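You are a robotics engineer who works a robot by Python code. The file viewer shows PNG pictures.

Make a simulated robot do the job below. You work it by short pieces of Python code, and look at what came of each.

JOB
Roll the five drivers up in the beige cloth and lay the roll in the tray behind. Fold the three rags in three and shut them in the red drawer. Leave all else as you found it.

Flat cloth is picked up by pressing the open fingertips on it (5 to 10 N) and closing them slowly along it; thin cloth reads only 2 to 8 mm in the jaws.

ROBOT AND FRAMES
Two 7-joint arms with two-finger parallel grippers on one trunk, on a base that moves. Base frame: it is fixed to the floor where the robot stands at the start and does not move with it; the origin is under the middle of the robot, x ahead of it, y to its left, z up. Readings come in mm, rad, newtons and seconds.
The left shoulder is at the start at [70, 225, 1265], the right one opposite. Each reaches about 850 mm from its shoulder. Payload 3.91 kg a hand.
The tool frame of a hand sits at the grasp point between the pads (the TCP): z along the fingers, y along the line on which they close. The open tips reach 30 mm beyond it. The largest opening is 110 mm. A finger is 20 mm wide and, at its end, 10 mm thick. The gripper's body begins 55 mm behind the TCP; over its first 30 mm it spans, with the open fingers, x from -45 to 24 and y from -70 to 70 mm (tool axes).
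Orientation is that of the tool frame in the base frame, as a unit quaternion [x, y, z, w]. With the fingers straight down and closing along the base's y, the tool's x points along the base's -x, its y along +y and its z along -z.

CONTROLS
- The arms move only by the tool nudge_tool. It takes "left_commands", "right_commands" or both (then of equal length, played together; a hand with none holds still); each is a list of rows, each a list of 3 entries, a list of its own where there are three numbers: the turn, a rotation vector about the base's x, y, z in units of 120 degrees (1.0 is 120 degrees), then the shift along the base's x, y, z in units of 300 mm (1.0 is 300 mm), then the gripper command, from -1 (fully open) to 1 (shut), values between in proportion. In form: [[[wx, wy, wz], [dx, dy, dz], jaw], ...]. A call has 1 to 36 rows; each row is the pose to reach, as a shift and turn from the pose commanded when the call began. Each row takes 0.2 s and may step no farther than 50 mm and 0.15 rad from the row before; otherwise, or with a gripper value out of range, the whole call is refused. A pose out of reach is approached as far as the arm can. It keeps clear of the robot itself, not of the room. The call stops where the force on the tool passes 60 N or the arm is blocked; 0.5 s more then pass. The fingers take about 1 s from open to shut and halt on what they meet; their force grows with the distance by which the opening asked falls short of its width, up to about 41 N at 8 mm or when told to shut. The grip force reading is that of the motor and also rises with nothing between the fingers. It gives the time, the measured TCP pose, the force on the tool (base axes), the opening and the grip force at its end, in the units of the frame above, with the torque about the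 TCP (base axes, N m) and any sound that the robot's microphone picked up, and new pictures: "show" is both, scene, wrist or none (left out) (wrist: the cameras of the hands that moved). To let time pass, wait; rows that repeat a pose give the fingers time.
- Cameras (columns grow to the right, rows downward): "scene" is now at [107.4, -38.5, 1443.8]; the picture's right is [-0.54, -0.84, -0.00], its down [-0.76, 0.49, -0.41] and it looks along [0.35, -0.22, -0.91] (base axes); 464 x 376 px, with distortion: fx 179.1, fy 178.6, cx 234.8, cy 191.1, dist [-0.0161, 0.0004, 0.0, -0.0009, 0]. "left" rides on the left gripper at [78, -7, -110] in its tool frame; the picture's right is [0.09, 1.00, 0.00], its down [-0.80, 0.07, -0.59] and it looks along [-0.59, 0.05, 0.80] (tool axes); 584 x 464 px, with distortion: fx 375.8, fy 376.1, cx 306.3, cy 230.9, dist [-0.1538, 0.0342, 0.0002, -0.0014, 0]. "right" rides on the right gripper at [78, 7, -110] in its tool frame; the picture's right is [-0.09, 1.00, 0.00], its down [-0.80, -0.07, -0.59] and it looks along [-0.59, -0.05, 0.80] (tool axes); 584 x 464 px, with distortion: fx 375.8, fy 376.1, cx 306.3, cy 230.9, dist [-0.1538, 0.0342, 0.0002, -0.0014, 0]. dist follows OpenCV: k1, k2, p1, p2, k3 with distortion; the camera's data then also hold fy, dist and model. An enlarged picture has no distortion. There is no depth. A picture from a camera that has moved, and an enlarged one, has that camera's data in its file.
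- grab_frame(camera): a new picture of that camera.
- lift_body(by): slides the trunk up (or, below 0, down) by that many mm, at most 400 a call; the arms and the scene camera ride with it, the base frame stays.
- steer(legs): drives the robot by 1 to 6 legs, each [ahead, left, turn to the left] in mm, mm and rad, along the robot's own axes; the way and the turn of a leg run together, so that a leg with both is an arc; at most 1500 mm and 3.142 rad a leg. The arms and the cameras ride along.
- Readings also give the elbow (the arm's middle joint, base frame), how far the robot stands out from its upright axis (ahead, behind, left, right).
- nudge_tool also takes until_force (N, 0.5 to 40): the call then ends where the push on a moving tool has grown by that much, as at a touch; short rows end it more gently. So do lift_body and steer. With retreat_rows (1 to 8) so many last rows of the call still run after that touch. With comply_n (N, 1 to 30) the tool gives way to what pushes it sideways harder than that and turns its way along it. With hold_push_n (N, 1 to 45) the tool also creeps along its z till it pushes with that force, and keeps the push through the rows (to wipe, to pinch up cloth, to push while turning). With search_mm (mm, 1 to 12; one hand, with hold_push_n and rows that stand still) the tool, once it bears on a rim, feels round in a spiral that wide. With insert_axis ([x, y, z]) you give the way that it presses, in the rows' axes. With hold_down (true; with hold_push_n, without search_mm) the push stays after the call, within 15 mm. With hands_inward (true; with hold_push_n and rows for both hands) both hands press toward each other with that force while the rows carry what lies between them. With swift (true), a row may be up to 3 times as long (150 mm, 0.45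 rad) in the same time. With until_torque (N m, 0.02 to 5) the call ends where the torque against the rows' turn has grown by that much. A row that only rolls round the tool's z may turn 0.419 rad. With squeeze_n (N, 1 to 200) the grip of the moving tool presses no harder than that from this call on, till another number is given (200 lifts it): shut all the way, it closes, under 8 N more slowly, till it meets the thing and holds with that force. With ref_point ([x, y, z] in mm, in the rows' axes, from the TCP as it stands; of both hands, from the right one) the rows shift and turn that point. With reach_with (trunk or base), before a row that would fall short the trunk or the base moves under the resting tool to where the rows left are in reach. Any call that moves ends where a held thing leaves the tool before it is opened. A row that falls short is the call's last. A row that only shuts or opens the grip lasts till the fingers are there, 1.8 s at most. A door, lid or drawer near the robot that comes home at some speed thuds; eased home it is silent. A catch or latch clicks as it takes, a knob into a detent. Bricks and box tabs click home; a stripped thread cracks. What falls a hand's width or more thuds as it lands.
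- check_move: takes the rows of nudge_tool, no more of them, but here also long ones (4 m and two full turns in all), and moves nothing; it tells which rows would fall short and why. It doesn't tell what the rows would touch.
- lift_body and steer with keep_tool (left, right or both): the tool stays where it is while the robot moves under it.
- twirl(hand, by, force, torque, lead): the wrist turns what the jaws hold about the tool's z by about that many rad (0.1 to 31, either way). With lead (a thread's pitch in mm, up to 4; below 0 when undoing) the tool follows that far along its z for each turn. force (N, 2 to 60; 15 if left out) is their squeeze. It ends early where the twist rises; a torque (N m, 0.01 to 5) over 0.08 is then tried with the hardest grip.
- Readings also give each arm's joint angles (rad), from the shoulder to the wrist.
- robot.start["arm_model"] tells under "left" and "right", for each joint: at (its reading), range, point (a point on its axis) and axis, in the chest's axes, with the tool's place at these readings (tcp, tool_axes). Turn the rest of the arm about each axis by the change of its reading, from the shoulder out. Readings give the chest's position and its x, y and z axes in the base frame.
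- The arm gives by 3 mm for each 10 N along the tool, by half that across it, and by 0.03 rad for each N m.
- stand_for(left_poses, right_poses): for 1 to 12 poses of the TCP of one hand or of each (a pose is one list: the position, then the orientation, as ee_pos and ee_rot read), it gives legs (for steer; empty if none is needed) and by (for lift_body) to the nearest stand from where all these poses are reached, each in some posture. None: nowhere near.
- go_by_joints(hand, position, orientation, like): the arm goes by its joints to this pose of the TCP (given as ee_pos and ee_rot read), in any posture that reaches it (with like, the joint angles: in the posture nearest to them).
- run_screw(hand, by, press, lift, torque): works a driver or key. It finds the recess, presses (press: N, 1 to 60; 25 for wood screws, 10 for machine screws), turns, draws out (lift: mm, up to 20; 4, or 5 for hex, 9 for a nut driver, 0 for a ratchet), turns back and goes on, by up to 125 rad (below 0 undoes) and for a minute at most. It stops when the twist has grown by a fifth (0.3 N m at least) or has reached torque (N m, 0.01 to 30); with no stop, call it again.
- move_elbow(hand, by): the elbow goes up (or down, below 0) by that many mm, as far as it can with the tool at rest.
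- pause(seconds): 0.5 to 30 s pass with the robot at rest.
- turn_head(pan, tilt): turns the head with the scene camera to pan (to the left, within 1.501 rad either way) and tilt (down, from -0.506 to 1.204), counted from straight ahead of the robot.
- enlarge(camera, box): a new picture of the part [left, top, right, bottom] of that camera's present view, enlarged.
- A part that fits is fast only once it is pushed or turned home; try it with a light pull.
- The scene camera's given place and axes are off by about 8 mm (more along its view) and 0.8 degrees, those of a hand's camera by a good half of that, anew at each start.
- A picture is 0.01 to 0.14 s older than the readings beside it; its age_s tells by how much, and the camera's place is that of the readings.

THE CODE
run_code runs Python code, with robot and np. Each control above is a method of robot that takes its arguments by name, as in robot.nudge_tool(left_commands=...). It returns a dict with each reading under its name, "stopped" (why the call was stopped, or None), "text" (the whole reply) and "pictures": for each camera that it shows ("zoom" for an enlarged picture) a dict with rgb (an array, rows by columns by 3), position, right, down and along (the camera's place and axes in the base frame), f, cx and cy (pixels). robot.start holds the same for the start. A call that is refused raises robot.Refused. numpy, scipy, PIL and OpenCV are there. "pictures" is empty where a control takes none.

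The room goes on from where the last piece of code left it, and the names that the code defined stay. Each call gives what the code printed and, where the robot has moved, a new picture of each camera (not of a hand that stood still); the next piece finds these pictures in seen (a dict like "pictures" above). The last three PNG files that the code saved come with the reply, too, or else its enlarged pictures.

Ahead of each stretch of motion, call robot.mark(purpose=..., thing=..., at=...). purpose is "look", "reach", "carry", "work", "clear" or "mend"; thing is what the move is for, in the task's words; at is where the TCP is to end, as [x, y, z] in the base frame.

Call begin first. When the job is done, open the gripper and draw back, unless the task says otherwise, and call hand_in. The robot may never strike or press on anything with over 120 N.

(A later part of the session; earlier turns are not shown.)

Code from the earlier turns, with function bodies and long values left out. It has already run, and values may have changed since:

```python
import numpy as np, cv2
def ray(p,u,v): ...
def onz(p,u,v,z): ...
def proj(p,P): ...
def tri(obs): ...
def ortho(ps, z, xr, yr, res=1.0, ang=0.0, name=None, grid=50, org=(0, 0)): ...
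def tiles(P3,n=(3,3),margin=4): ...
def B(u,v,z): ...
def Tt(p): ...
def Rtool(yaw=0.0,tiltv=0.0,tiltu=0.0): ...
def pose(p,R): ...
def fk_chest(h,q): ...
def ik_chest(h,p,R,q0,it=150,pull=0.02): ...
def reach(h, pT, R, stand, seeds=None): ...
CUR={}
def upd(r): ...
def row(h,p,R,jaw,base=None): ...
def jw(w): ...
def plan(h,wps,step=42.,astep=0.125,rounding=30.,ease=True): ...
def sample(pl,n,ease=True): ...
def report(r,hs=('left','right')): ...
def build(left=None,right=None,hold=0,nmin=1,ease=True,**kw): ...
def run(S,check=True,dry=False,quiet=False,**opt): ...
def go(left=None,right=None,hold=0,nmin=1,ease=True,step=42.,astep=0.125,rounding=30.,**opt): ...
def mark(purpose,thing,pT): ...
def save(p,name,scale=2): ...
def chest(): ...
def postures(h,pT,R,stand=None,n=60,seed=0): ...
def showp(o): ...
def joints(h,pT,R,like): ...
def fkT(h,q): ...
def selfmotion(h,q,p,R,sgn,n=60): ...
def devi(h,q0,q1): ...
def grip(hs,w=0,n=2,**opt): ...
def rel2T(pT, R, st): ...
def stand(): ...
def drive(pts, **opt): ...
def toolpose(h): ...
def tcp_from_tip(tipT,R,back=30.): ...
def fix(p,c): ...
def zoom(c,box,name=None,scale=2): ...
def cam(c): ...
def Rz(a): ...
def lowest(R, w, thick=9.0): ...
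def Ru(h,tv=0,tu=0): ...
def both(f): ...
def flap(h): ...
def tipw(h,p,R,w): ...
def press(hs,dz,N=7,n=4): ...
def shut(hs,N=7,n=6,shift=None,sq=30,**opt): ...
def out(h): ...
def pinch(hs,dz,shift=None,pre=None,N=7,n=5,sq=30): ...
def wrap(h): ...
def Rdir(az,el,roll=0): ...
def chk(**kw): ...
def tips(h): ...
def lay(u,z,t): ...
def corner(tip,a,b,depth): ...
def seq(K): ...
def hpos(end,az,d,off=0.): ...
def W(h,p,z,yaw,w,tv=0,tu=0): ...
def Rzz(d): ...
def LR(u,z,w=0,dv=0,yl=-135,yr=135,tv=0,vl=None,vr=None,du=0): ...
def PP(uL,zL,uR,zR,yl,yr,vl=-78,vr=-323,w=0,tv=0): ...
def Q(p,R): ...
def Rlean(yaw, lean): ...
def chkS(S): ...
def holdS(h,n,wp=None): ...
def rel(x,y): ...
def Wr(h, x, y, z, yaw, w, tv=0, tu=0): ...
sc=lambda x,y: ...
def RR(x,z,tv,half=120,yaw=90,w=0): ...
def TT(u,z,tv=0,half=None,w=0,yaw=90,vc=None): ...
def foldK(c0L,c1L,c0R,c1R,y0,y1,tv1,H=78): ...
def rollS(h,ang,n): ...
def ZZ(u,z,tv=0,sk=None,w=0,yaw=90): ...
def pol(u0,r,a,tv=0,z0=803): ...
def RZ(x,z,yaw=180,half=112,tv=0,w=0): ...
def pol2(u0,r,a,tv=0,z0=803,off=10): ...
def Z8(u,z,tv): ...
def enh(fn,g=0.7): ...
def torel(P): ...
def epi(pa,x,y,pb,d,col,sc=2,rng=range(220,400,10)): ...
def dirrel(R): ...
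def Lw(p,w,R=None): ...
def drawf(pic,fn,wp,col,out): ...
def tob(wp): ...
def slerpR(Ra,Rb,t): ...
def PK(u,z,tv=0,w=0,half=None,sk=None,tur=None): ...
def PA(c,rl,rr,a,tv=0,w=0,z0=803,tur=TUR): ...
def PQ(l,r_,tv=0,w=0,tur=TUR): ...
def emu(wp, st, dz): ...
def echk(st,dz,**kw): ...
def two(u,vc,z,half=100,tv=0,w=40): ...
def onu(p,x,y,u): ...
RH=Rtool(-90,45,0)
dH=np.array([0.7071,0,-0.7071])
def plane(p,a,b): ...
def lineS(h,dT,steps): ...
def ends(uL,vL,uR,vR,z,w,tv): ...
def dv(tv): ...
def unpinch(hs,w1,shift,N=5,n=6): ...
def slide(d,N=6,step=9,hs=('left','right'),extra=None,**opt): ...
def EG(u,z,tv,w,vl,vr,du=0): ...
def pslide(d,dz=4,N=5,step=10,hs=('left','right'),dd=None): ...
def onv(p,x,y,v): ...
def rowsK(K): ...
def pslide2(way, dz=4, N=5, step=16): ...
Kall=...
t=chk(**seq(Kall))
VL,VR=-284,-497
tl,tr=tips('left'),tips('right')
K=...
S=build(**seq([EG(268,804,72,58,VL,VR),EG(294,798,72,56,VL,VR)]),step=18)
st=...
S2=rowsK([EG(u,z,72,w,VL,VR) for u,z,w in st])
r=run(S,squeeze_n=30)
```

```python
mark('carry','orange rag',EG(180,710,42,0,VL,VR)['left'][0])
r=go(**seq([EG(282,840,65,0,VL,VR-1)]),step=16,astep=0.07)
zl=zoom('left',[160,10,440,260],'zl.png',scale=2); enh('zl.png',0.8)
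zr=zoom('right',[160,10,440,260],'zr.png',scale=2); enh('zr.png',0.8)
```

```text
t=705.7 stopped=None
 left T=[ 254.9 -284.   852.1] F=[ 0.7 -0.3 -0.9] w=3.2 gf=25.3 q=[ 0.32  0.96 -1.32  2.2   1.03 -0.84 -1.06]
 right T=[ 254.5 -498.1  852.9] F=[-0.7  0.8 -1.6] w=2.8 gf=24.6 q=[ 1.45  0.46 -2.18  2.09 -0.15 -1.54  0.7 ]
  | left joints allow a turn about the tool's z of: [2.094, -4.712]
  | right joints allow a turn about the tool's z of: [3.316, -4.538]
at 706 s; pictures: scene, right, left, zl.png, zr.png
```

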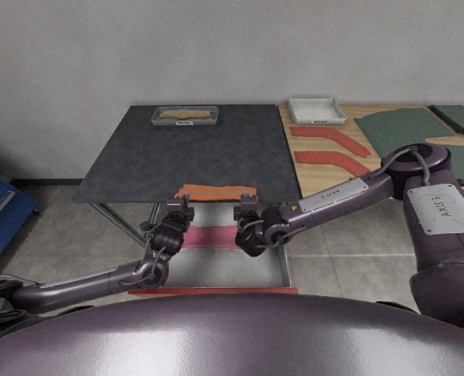

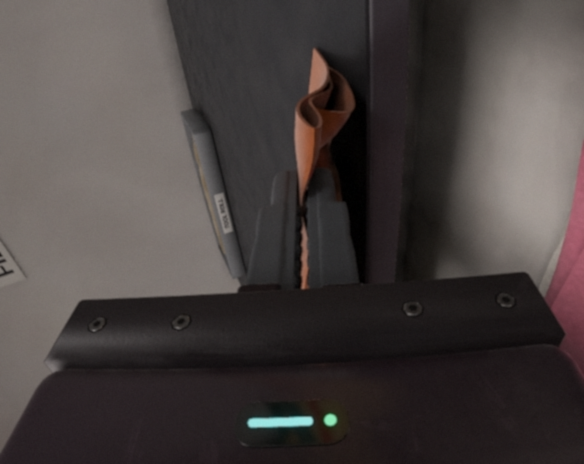

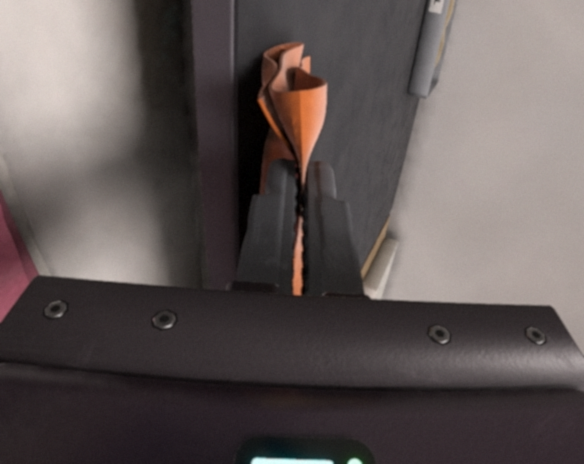

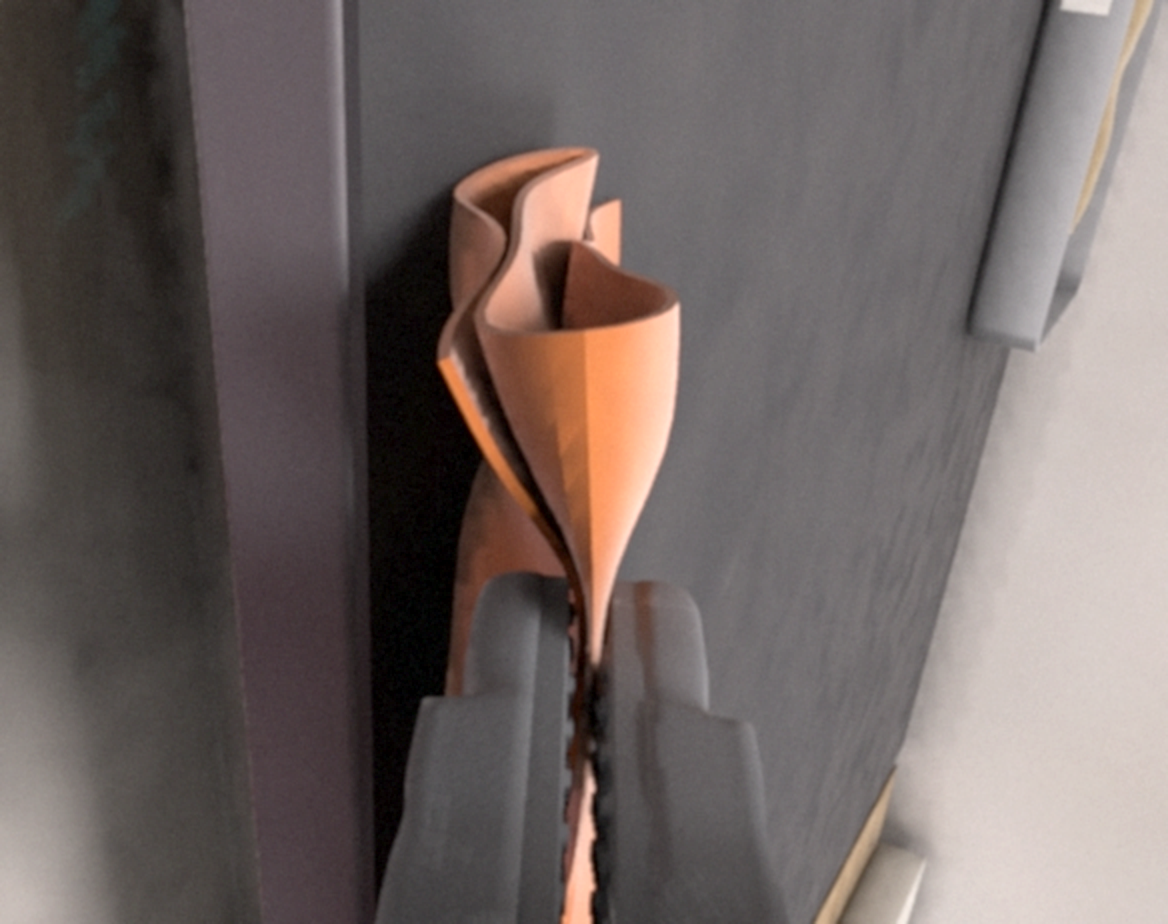

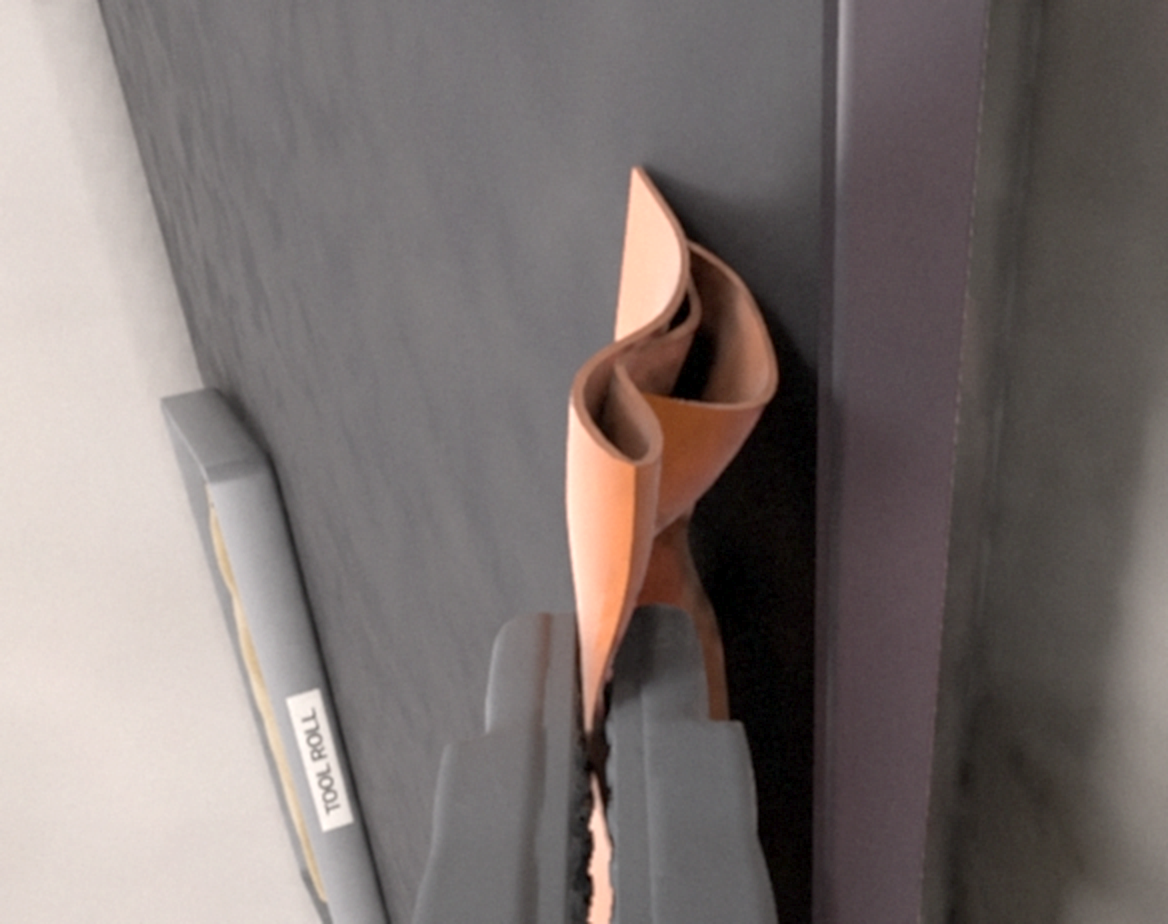

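```python
VL2,VR2=-285,-499
K=[EG(268,870,57,0,VL,VR-1),EG(248,892,50,0,VL2,VR2),EG(250,845,44,0,VL2,VR2),EG(263,790,40,0,VL2,VR2),EG(252,767,40,0,VL2,VR2),EG(215,732,40,0,VL2,VR2),EG(176,711,41,0,VL2,VR2)]
print(chk(**seq(K+[EG(160,710,42,20,VL2,VR2),EG(134,716,40,22,VL2,VR2),EG(136,750,36,22,VL2,VR2),EG(200,850,30,22,VL2,VR2-20)]),step=25))
mark('carry','orange rag',K[-1]['left'][0])
r=go(**seq(K),step=17,astep=0.07,rounding=20,hold=1)
print(Tt(r['left_elbow']),Tt(r['right_elbow']))
zl=zoom('left',[130,10,470,290],'zl.png',scale=2); enh('zl.png',0.9)
zr=zoom('right',[130,10,470,290],'zr.png',scale=2); enh('zr.png',0.9)
zs=zoom('scene',[160,200,290,280],'zs.png',scale=2)
```

```text
ok n=21
t=710.5 stopped=None
 left T=[ 156.5 -285.1  733. ] F=[0.5 0.2 1.1] w=3.2 gf=24.8 q=[-0.12  0.91 -1.03  2.17  0.68 -0.96 -0.93]
 right T=[ 156.2 -498.8  734.1] F=[-0.9 -0.8 -1.2] w=2.8 gf=25.0 q=[ 0.93  0.58 -2.    2.04  0.22 -1.42  0.14]
  | left joints allow a turn about the tool's z of: [3.316, -3.665]
  | right joints allow a turn about the tool's z of: [4.887, -5.411]
[-152.4   -7.4  971. ] [  65.6 -833.1 1007. ]
at 711 s; pictures: scene, right, left, zl.png, zr.png, zs.png
```

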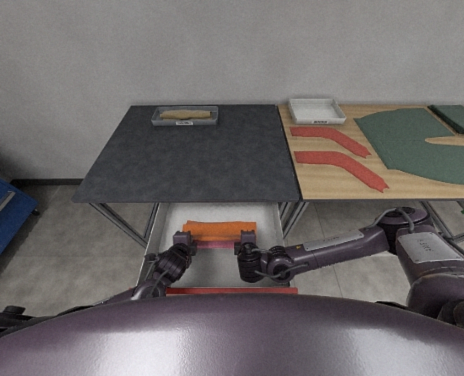

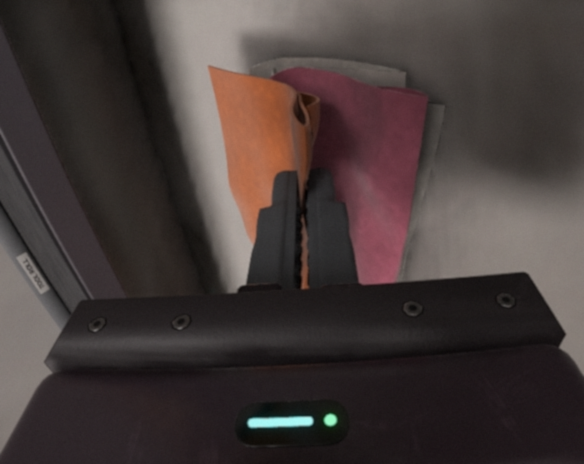

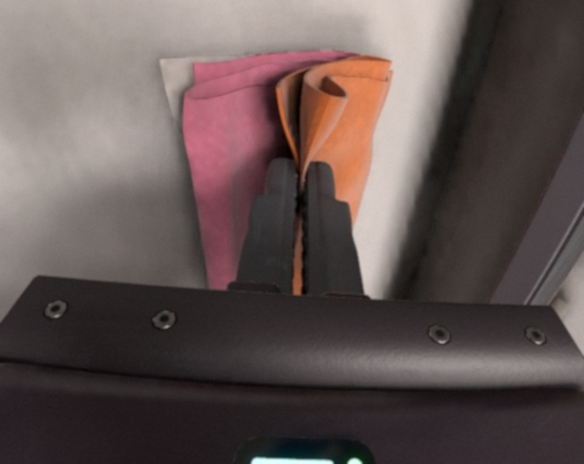

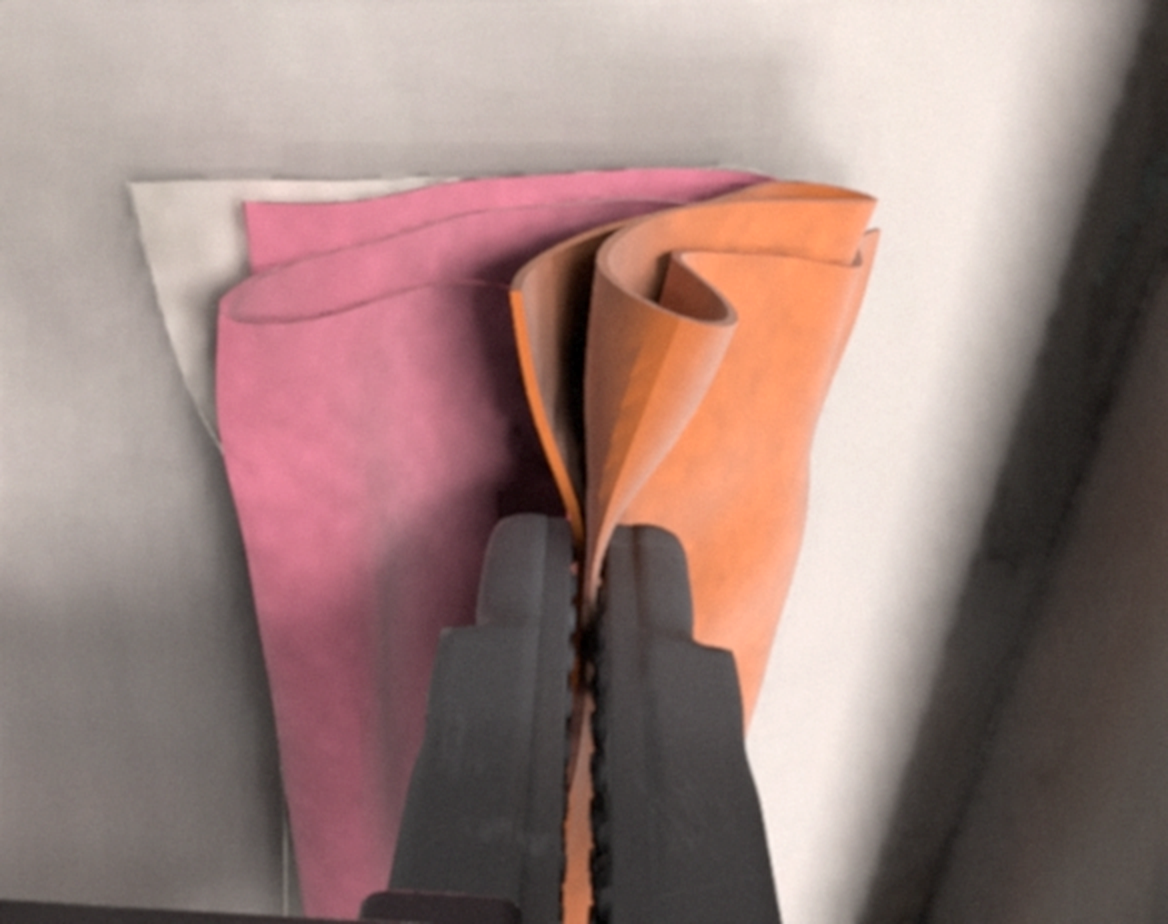

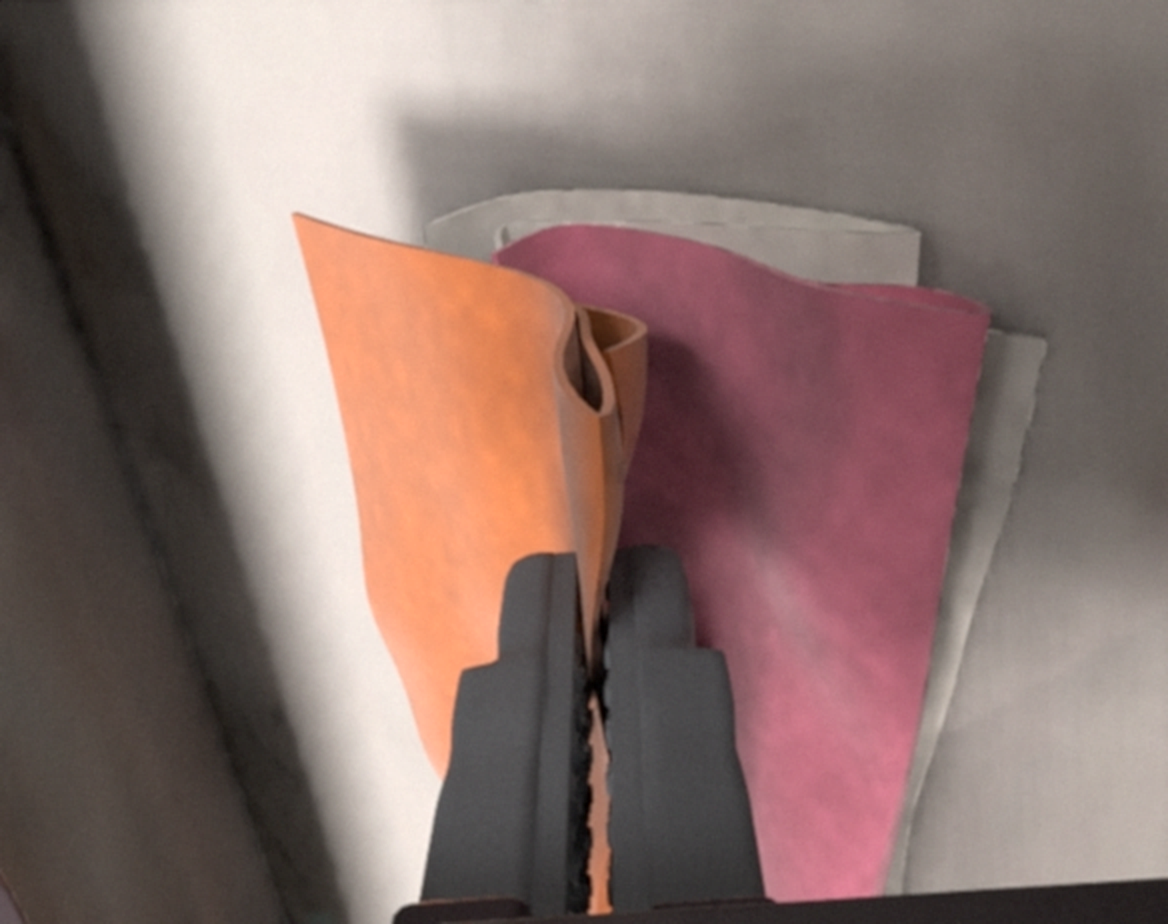

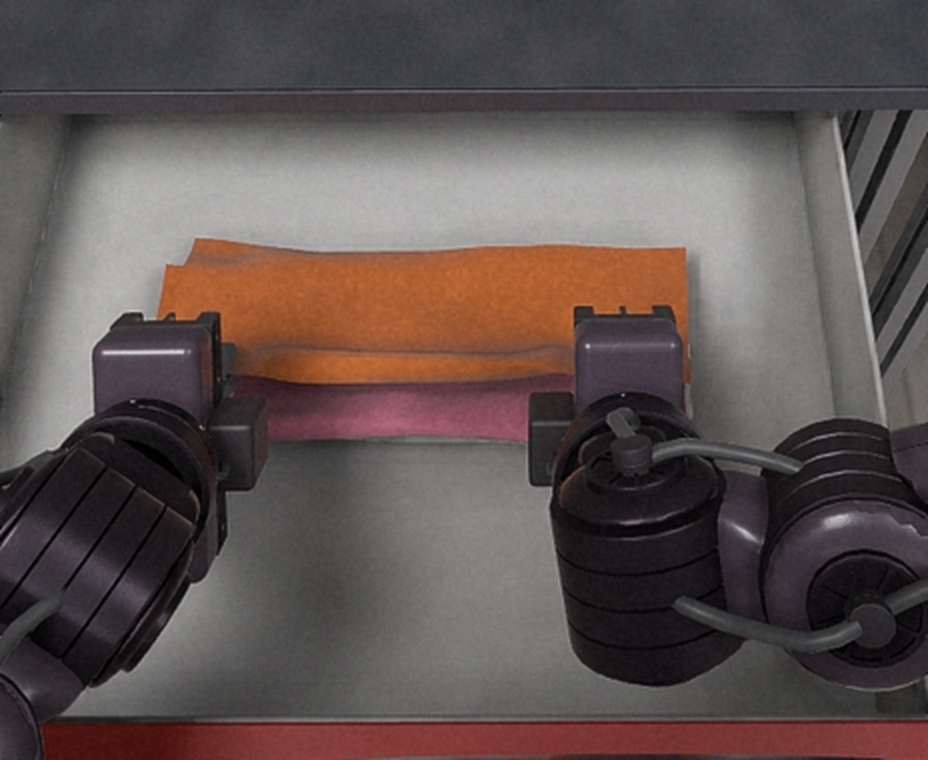

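```python
Kr=[EG(168,707,43,0,VL2,VR2),EG(161,705,44,0,VL2,VR2),EG(159,706,44,18,VL2,VR2),EG(157,707,44,20,VL2,VR2),EG(154,708,43,20,VL2,VR2)]
Ko=[EG(134,716,36,22,VL2,VR2),EG(128,755,32,22,VL2+5,VR2-5),EG(135,860,25,22,VL2+50,VR2-70)]
t=chk(**seq(Kr+Ko),step=25); print(t)
if t.startswith('ok'):
    mark('clear','orange rag',Ko[-1]['left'][0])
    r=run(rowsK(Kr),quiet=True)
    r=go(**seq(Ko),step=24,rounding=15)
    print(Tt(r['left_elbow']),Tt(r['right_elbow']))
    zs=zoom('scene',[160,200,290,280],'zs.png',scale=2)
    zl=zoom('left',[0,0,584,300],'zl.png',scale=2); zr=zoom('right',[0,0,584,300],'zr.png',scale=2)
```

```text
n=10 left | row 8: joint 4, 5 at its end (1 is at the shoulder); short by 19.0 mm and 0.017 rad
at 711 s; pictures: scene
```

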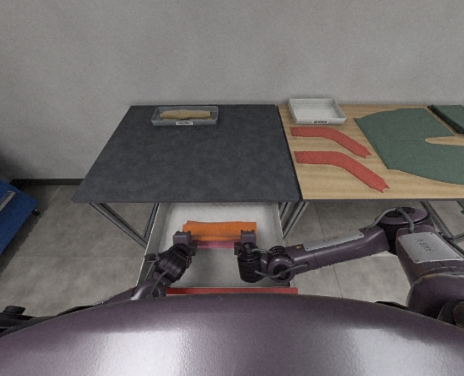

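```python
Ko=[EG(134,716,36,22,VL2,VR2),EG(128,745,34,22,VL2,VR2)]
t=chk(**seq(Kr+Ko),step=25); print(t)
if t.startswith('ok'):
    mark('clear','orange rag',Ko[-1]['left'][0]+[0,0,100])
    r=run(rowsK(Kr),quiet=True)
    r=go(**seq(Ko),step=20,rounding=15,quiet=True)
    r=robot.lift_body(by=100); upd(r); report(r); print(r['chest position'],tips('left'),tips('right'))
    zs=zoom('scene',[160,195,290,280],'zs.png',scale=2)
    zl=zoom('left',[100,0,500,300],'zl.png',scale=2); zr=zoom('right',[100,0,500,300],'zr.png',scale=2)
```

```text
ok n=5
t=715.3 stopped=None
 left T=[ 111.6 -284.8  868.3] F=[ 0.5 -0.4 -0.3] w=23.2 gf=0.1 q=[-0.18  1.   -1.03  2.37  0.71 -1.11 -0.95]
 right T=[ 111.5 -498.5  869.6] F=[-0.5  0.2 -2.6] w=22.8 gf=0.1 q=[ 0.74  0.67 -1.8   2.21  0.21 -1.53 -0.03]
[-125.8, -485.5, 1269.4] [ 128.5 -284.7  843.5] [ 128.4 -498.5  844.8]
at 715 s; pictures: scene, right, left, zs.png, zl.png, zr.png
```

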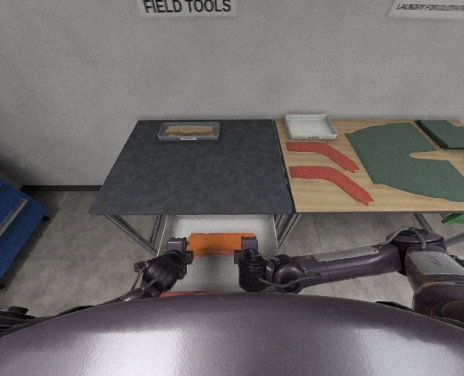

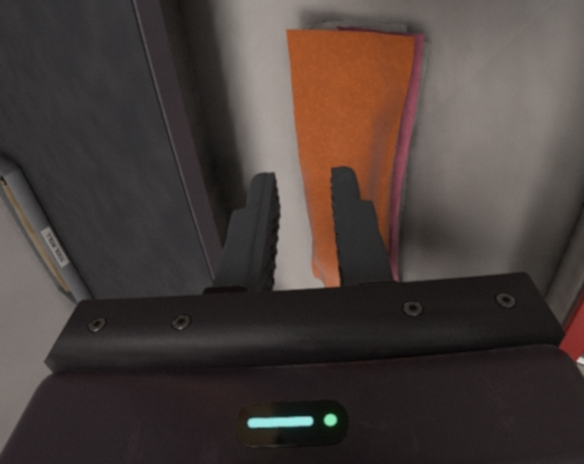

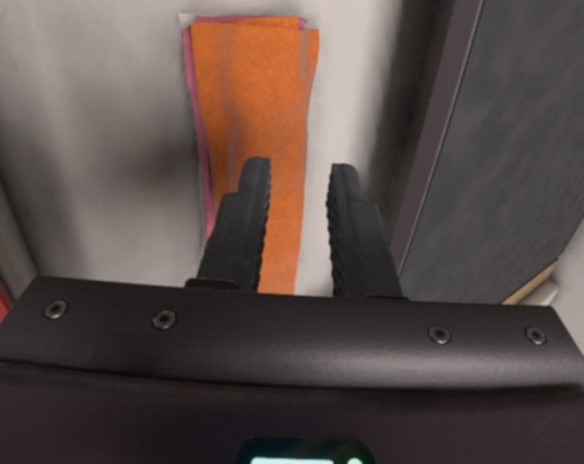

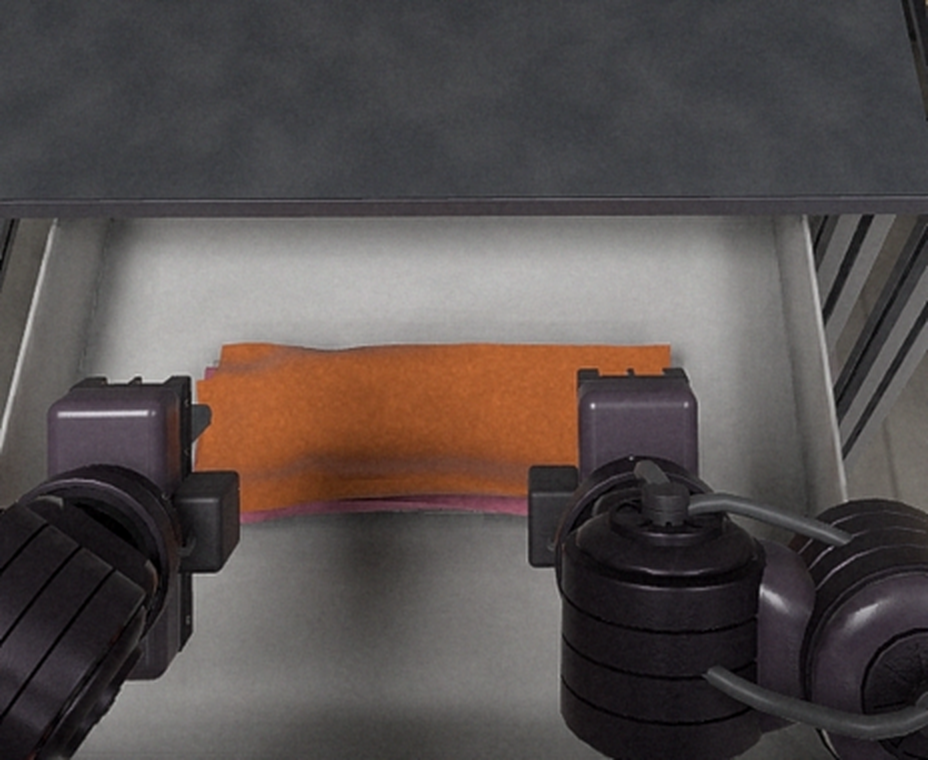

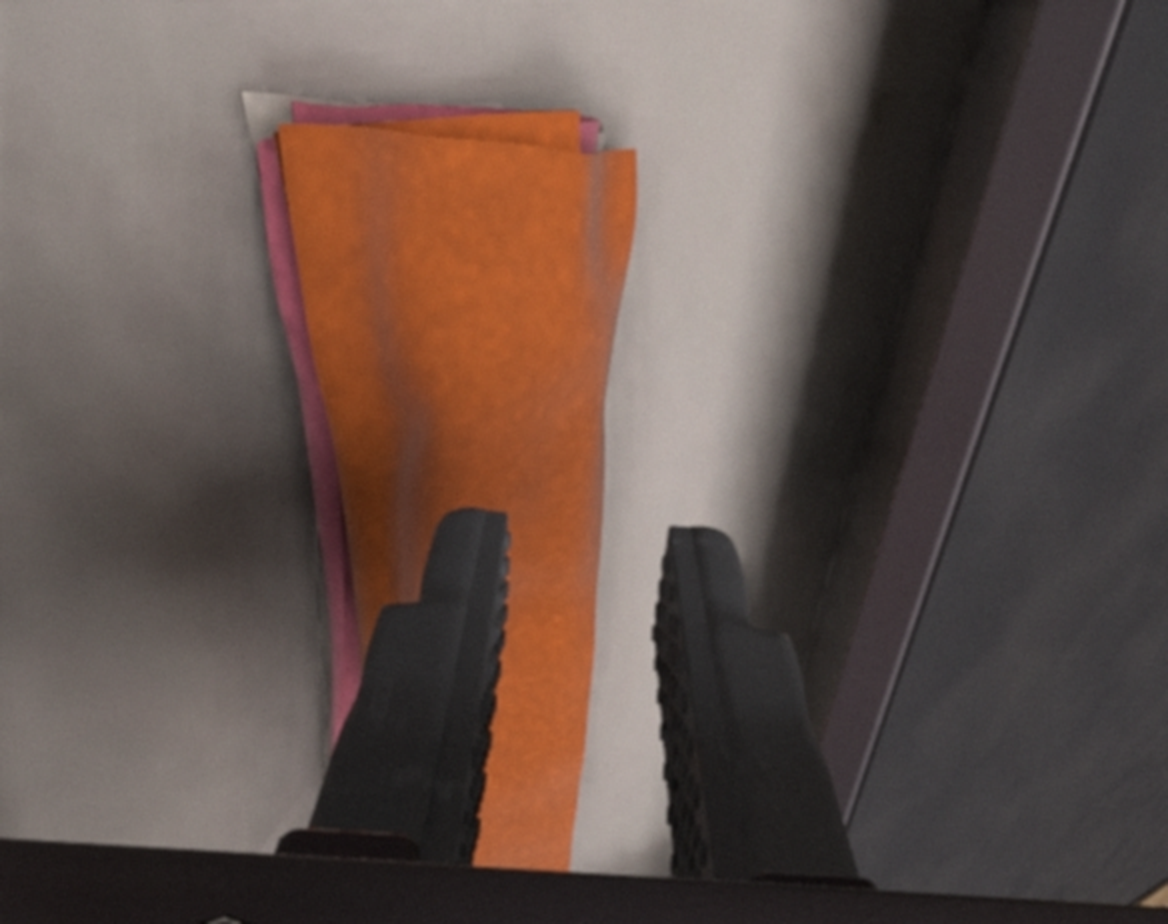

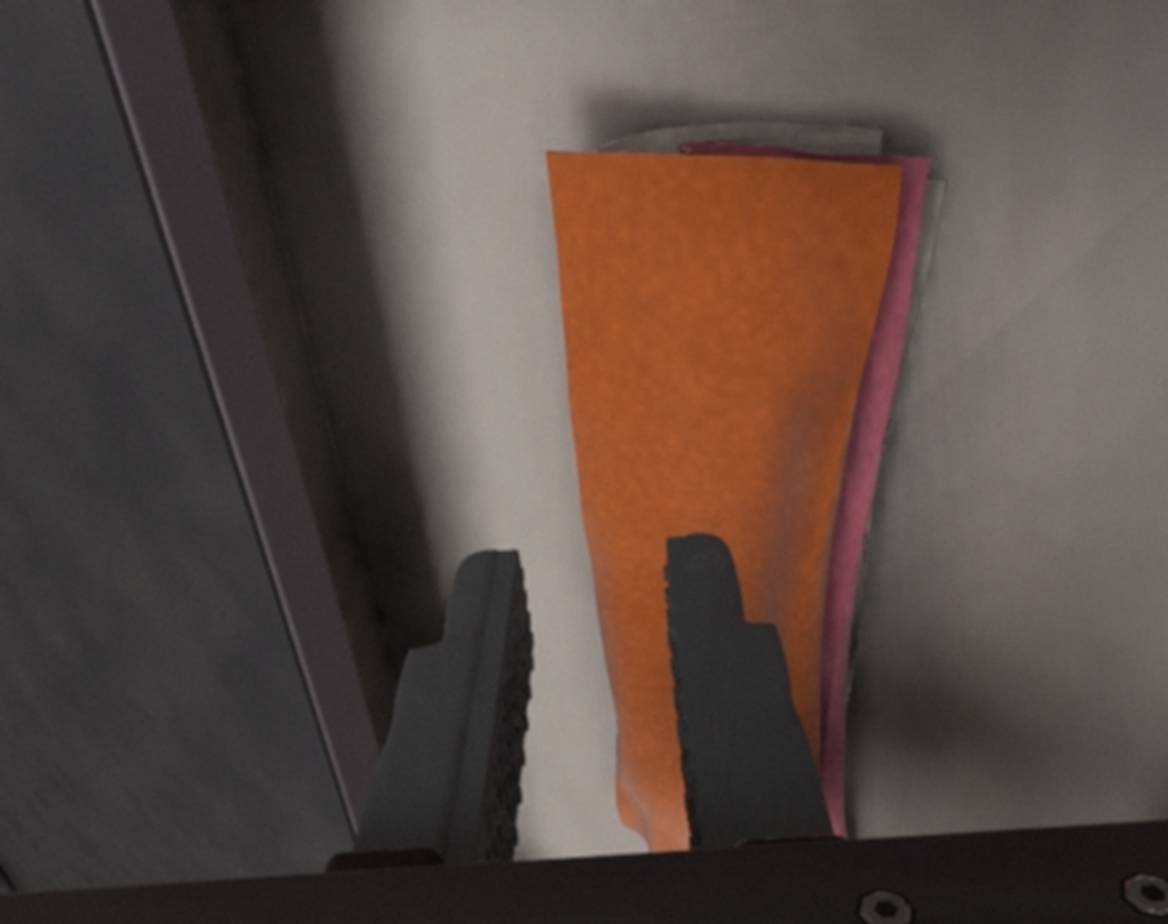

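```python
robot.mark(purpose='reach',thing='red drawer',at=[float(x) for x in B(-68,-386,719)])
r=drive([(-337,-460,0.3)])
print(tips('left'),tips('right'))
HB=np.array([-57.6,-386,708.]); 
Lp=[W('left',(-70,-335),820,-90,28,38),tipw('left',HB-dH*45,RH,32)]
Rp=[W('right',(0,-660),900,110,40,25)]
print(chk(left=Lp,right=Rp))
print(chk(left=Lp+[tipw('left',HB+dH*15+[du,0,0],RH,32) for du in(0,150,320)],right=Rp))
```

```text
t=717.2 stopped=None
 left T=[ -20.  -283.6  868.9] F=[ 2.  -0.1  1.7] w=23.2 gf=0.2 q=[-0.18  1.   -1.03  2.37  0.71 -1.11 -0.95]
 right T=[ -19.7 -497.2  870.1] F=[-2.4 -0.3 -0.7] w=22.8 gf=0.1 q=[ 0.74  0.67 -1.8   2.21  0.21 -1.53 -0.03]
stand [-335.5 -459.3    0.1] chest [-255.5, -507.2, 1269.4] [360.0, 260.0, 540.0, 460.0]
[  -3.1 -283.5  844.1] [  -2.8 -497.1  845.3]
ok n=6
ok n=15
at 717 s; pictures: scene, right, left
```

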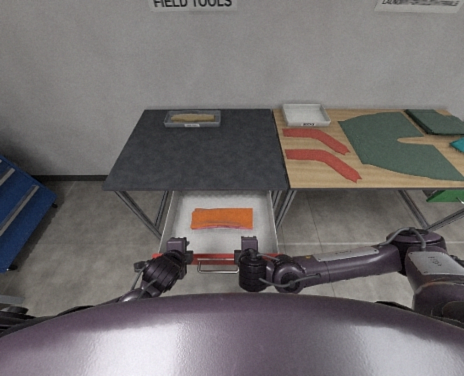

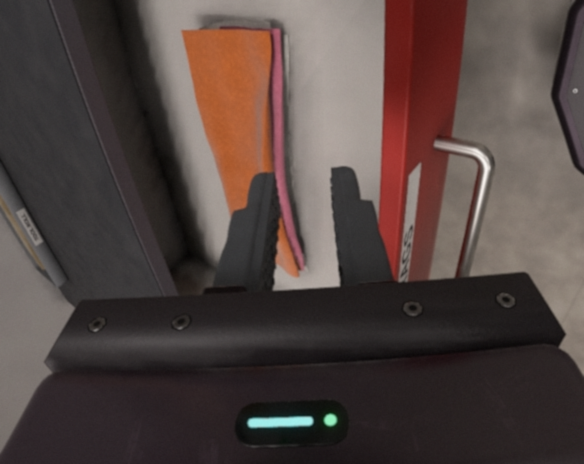

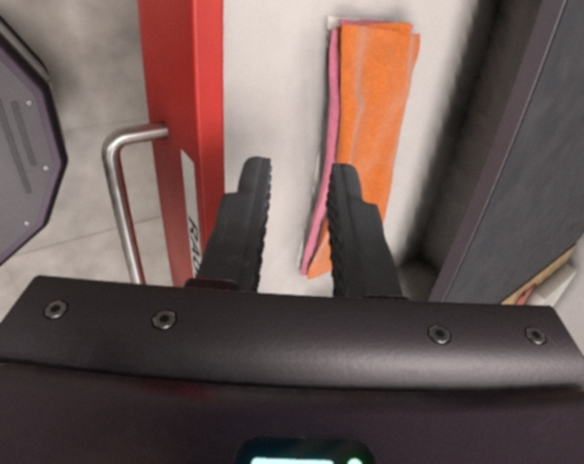

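```python
pl_,pr_=cam('left'),cam('right')
bl=[Tt(onz(pl_,x,y,708)) for x,y in[(113,165),(137,275)]]; br=[Tt(onz(pr_,x,y,708)) for x,y in[(487,175),(464,270)]]
print(np.round(bl,1),np.round(br,1), 'posts',Tt(onz(pl_,166,131,708)),Tt(onz(pr_,437,144,708)))
zs=zoom('scene',[175,190,275,245],'zs.png',scale=2)
zt=zoom('scene',[155,100,230,140],'zt.png',scale=2)
HB=np.array([np.mean([b[0] for b in bl+br]),-388,708.]); print(HB)
Lp=[W('left',(-72,-335),820,-90,28,38),tipw('left',HB-dH*40,RH,32)]
mark('reach','red drawer',HB-dH*15)
r=go(left=Lp,right=Rp); upd(r)
p3=cam('left'); q=proj(p3,[B(HB[0],v,708) for v in(-340,-388,-440)]); print(np.round(q))
```

```text
[[ -60.8 -326.4  708. ]
 [ -61.5 -427.2  708. ]] [[ -55.2 -452.3  708. ]
 [ -53.6 -363.9  708. ]] posts [ -22. -309.  708.] [ -17.9 -467.6  708. ]
[ -57.8 -388.   708. ]
t=720.4 stopped=None
 left T=[-107.4 -388.   757.4] F=[ 0.3 -0.9  1.1] w=32.0 gf=0.0 q=[-0.36  0.47 -1.29  1.84  1.2  -0.48 -1.33]
 right T=[ -12.5 -660.3  927.7] F=[-1.3 -0.3 -1.7] w=40.8 gf=0.0 q=[-0.54  0.45 -0.41  2.51  0.83 -1.42 -2.15]
  | left joints allow a turn about the tool's z of: [1.745, -4.887]
  | right joints allow a turn about the tool's z of: [1.396, -0.873]
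[[309.  44.]
 [301. 141.]
 [294. 223.]]
at 720 s; pictures: scene, right, left, zs.png, zt.png
```

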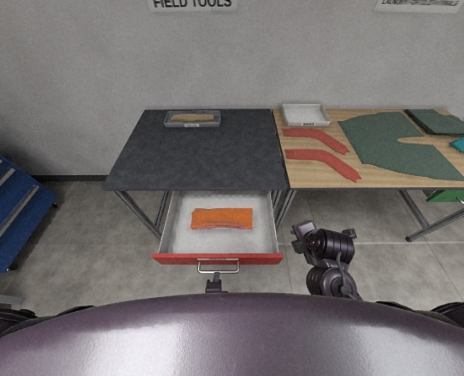

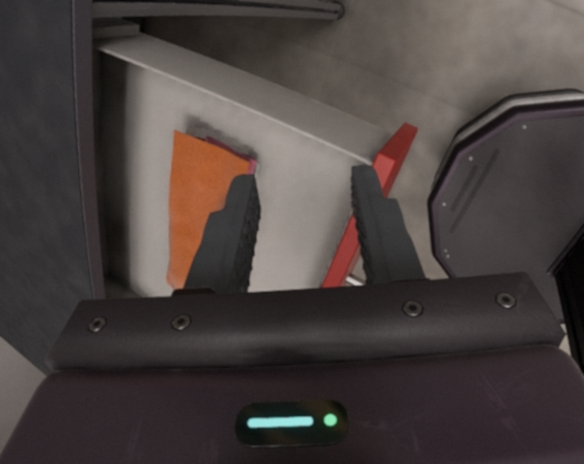

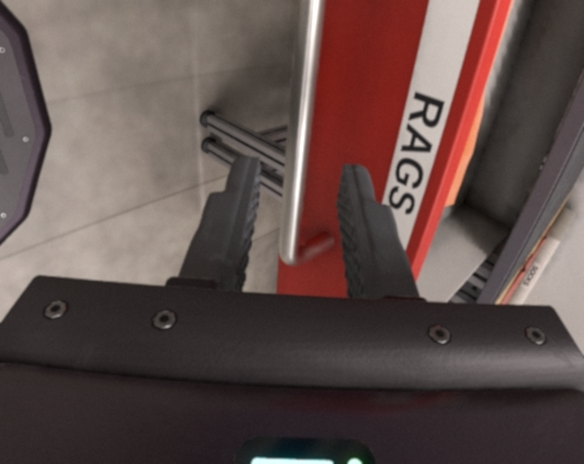

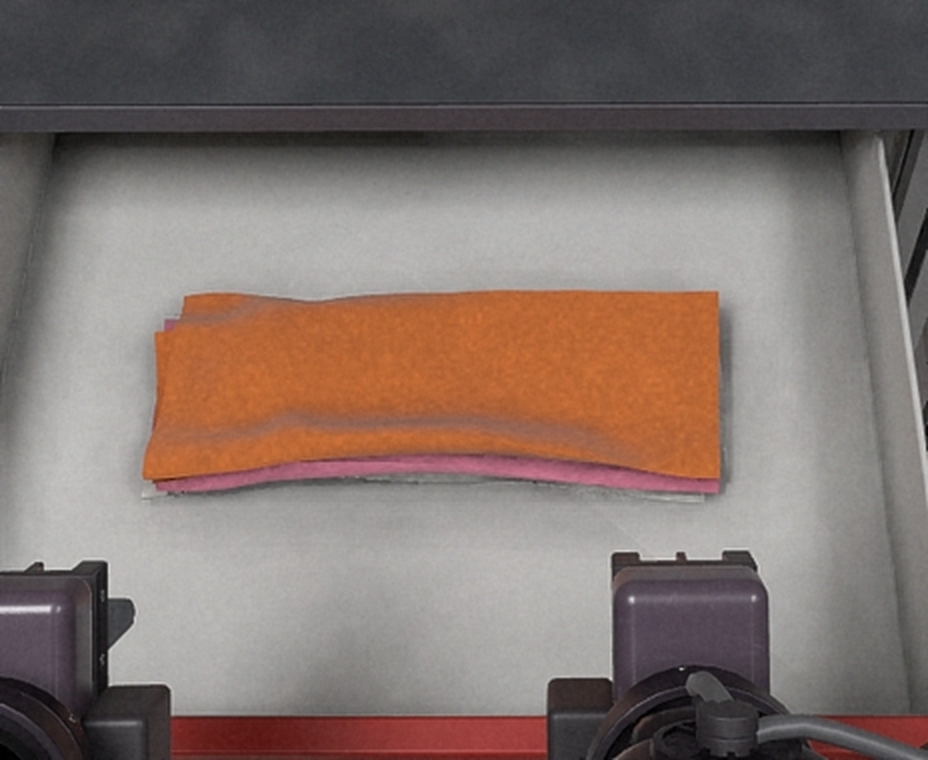

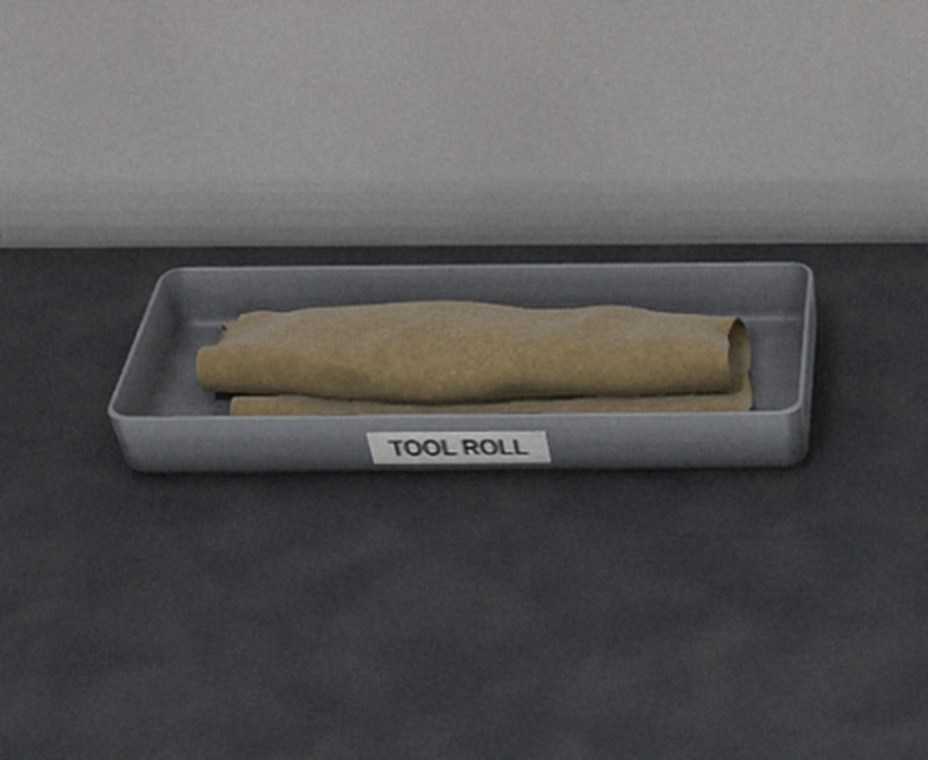

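```python
mark('reach','red drawer',HB-dH*15)
S=build(left=[tipw('left',HB+dH*15+[0,0,0.5],RH,30)],step=20)
p,R,w=S['left'][-1]; S['left']+=[(p,R,0)]*2
r=run(S,squeeze_n=200); upd(r)
n=22; s=np.arange(0,n+1)/n; s=s-0.85*np.sin(2*np.pi*s)/(2*np.pi)
S={'left':lineS('left',(1,0,0),np.diff(s)*290)}
t=chkS(S); print(t)
if t=='ok' and 9<r['left_gripper_width']<14:
    mark('work','red drawer',Tt(S['left'][-1][0])+[25,0,0])
    r=run(S,check=False,comply_n=6); print(tips('left'))
```

```text
t=722.6 stopped=None
 left T=[ -68.8 -387.7  718.9] F=[-3.4  0.4  0.8] w=11.6 gf=41.0 q=[-0.28  0.43 -1.22  1.69  1.04 -0.53 -1.21]
  | left joints allow a turn about the tool's z of: [2.618, -3.84]
ok
t=727.4 stopped=None
 left T=[ 217.  -389.9  719. ] F=[-13.1  -1.9   0.8] w=11.6 gf=41.0 q=[ 0.24  0.17 -0.84  1.19  0.36 -0.66 -0.99]
  | left joints allow a turn about the tool's z of: [4.189, -1.222]
[ 237.9 -390.   697.5]
at 727 s; pictures: scene, left
```

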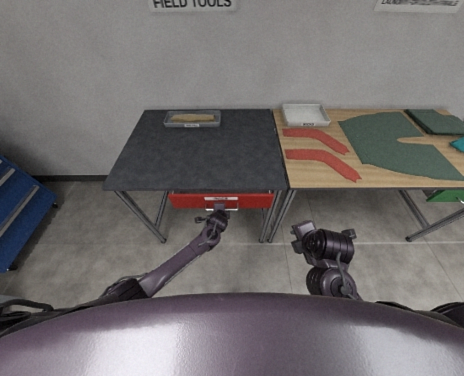

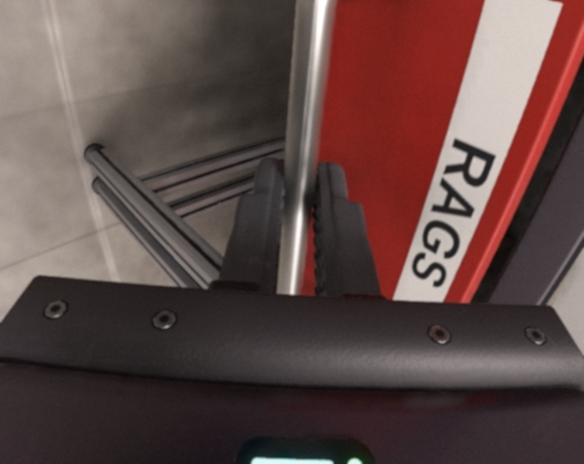

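```python
S={'left':lineS('left',(1,0,0),[4]*5+[2.5]*9)}
mark('work','red drawer',[247.5,-390,719])
r=run(S,check=False,until_force=14); print(tips('left'))
zl=zoom('left',[280,0,584,300],'zl.png',scale=2); enh('zl.png',0.8)
```

```text
t=730.7 stopped=stopped in row 14 (left hand): the force on the tool changed by as much as was asked; the commanded pose now lies on the row's line, as far along as the tool got
 left T=[ 248.1 -390.2  719. ] F=[-4.  -2.5  1.5] w=11.6 gf=40.8 q=[ 0.31  0.12 -0.81  1.07  0.3  -0.64 -0.97]
  | left joints allow a turn about the tool's z of: [4.189, -1.047]
  | heard: thud
  | stopped in row 14 (left hand): the force on the tool changed by as much as was asked; the commanded pose now lies on the row's line, as far along as the tool got
[ 269.  -390.3  697.4]
at 731 s; pictures: scene, left, zl.png
```

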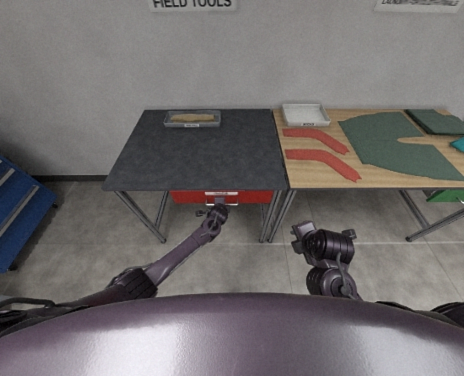

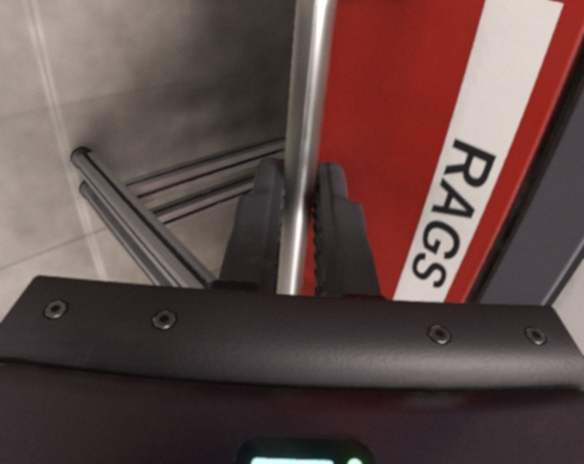

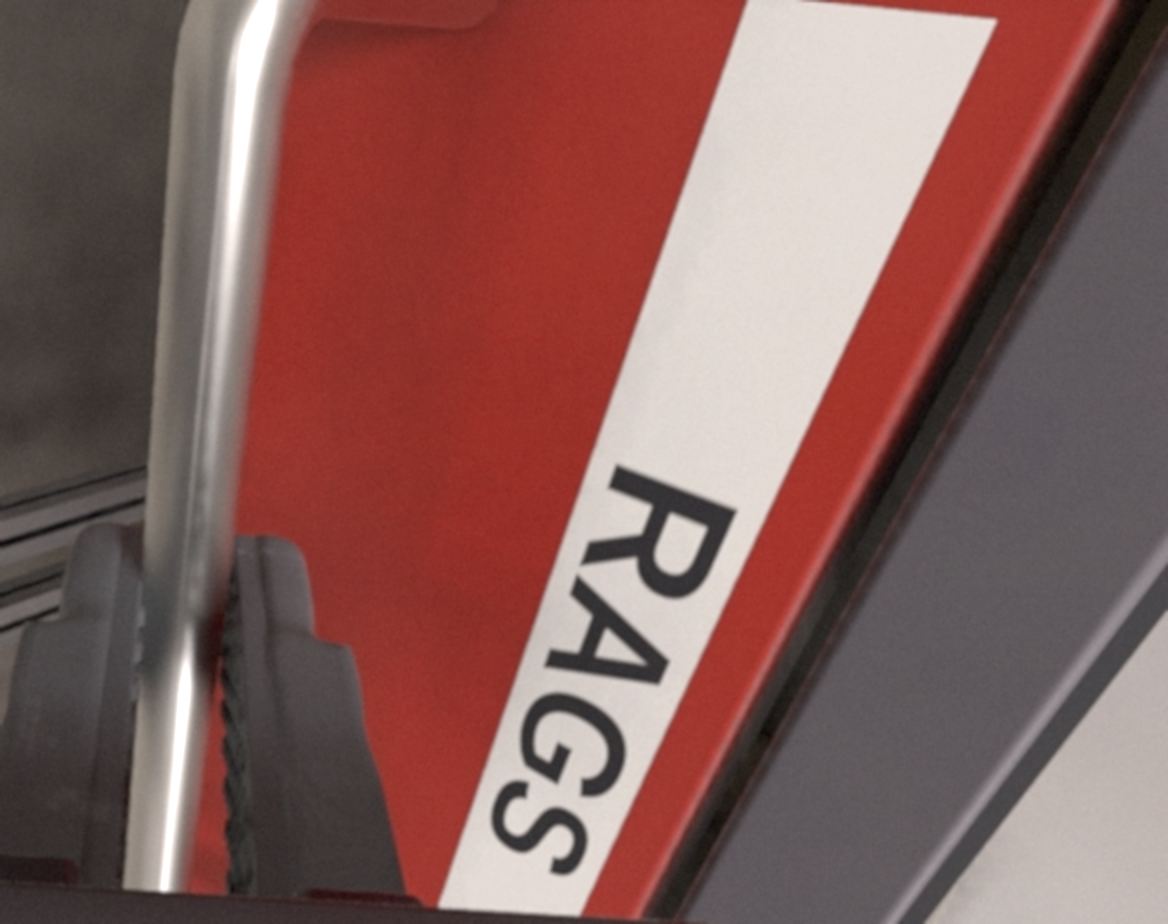

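```python
t0=tips('left')
Kc=[tipw('left',t0-dH*55,RH,34),W('left',(120,-340),830,-90,50,40)]
print(chk(left=Kc))
mark('clear','red drawer',Kc[-1][0])
r=run({'left':[(CUR['left'][0],CUR['left'][1],30)]*2},check=False,quiet=True)
r=go(left=Kc,step=30,rounding=15)
r=robot.pause(seconds=1); upd(r)
zs=zoom('scene',[90,90,370,270],'zs.png',scale=2)
zd=zoom('scene',[160,175,290,225],'zd.png',scale=2)
zt=zoom('scene',[155,100,230,140],'zt.png',scale=2)
```

```text
ok n=6
t=734.3 stopped=None
 left T=[ 101.7 -337.   852.7] F=[ 1.9 -1.9 -0.2] w=48.8 gf=0.0 q=[-0.03  0.57 -0.86  2.02  0.57 -1.08 -1.12]
  | left joints allow a turn about the tool's z of: [4.538, -1.92]
at 735 s; pictures: scene, left, zs.png, zd.png, zt.png
```

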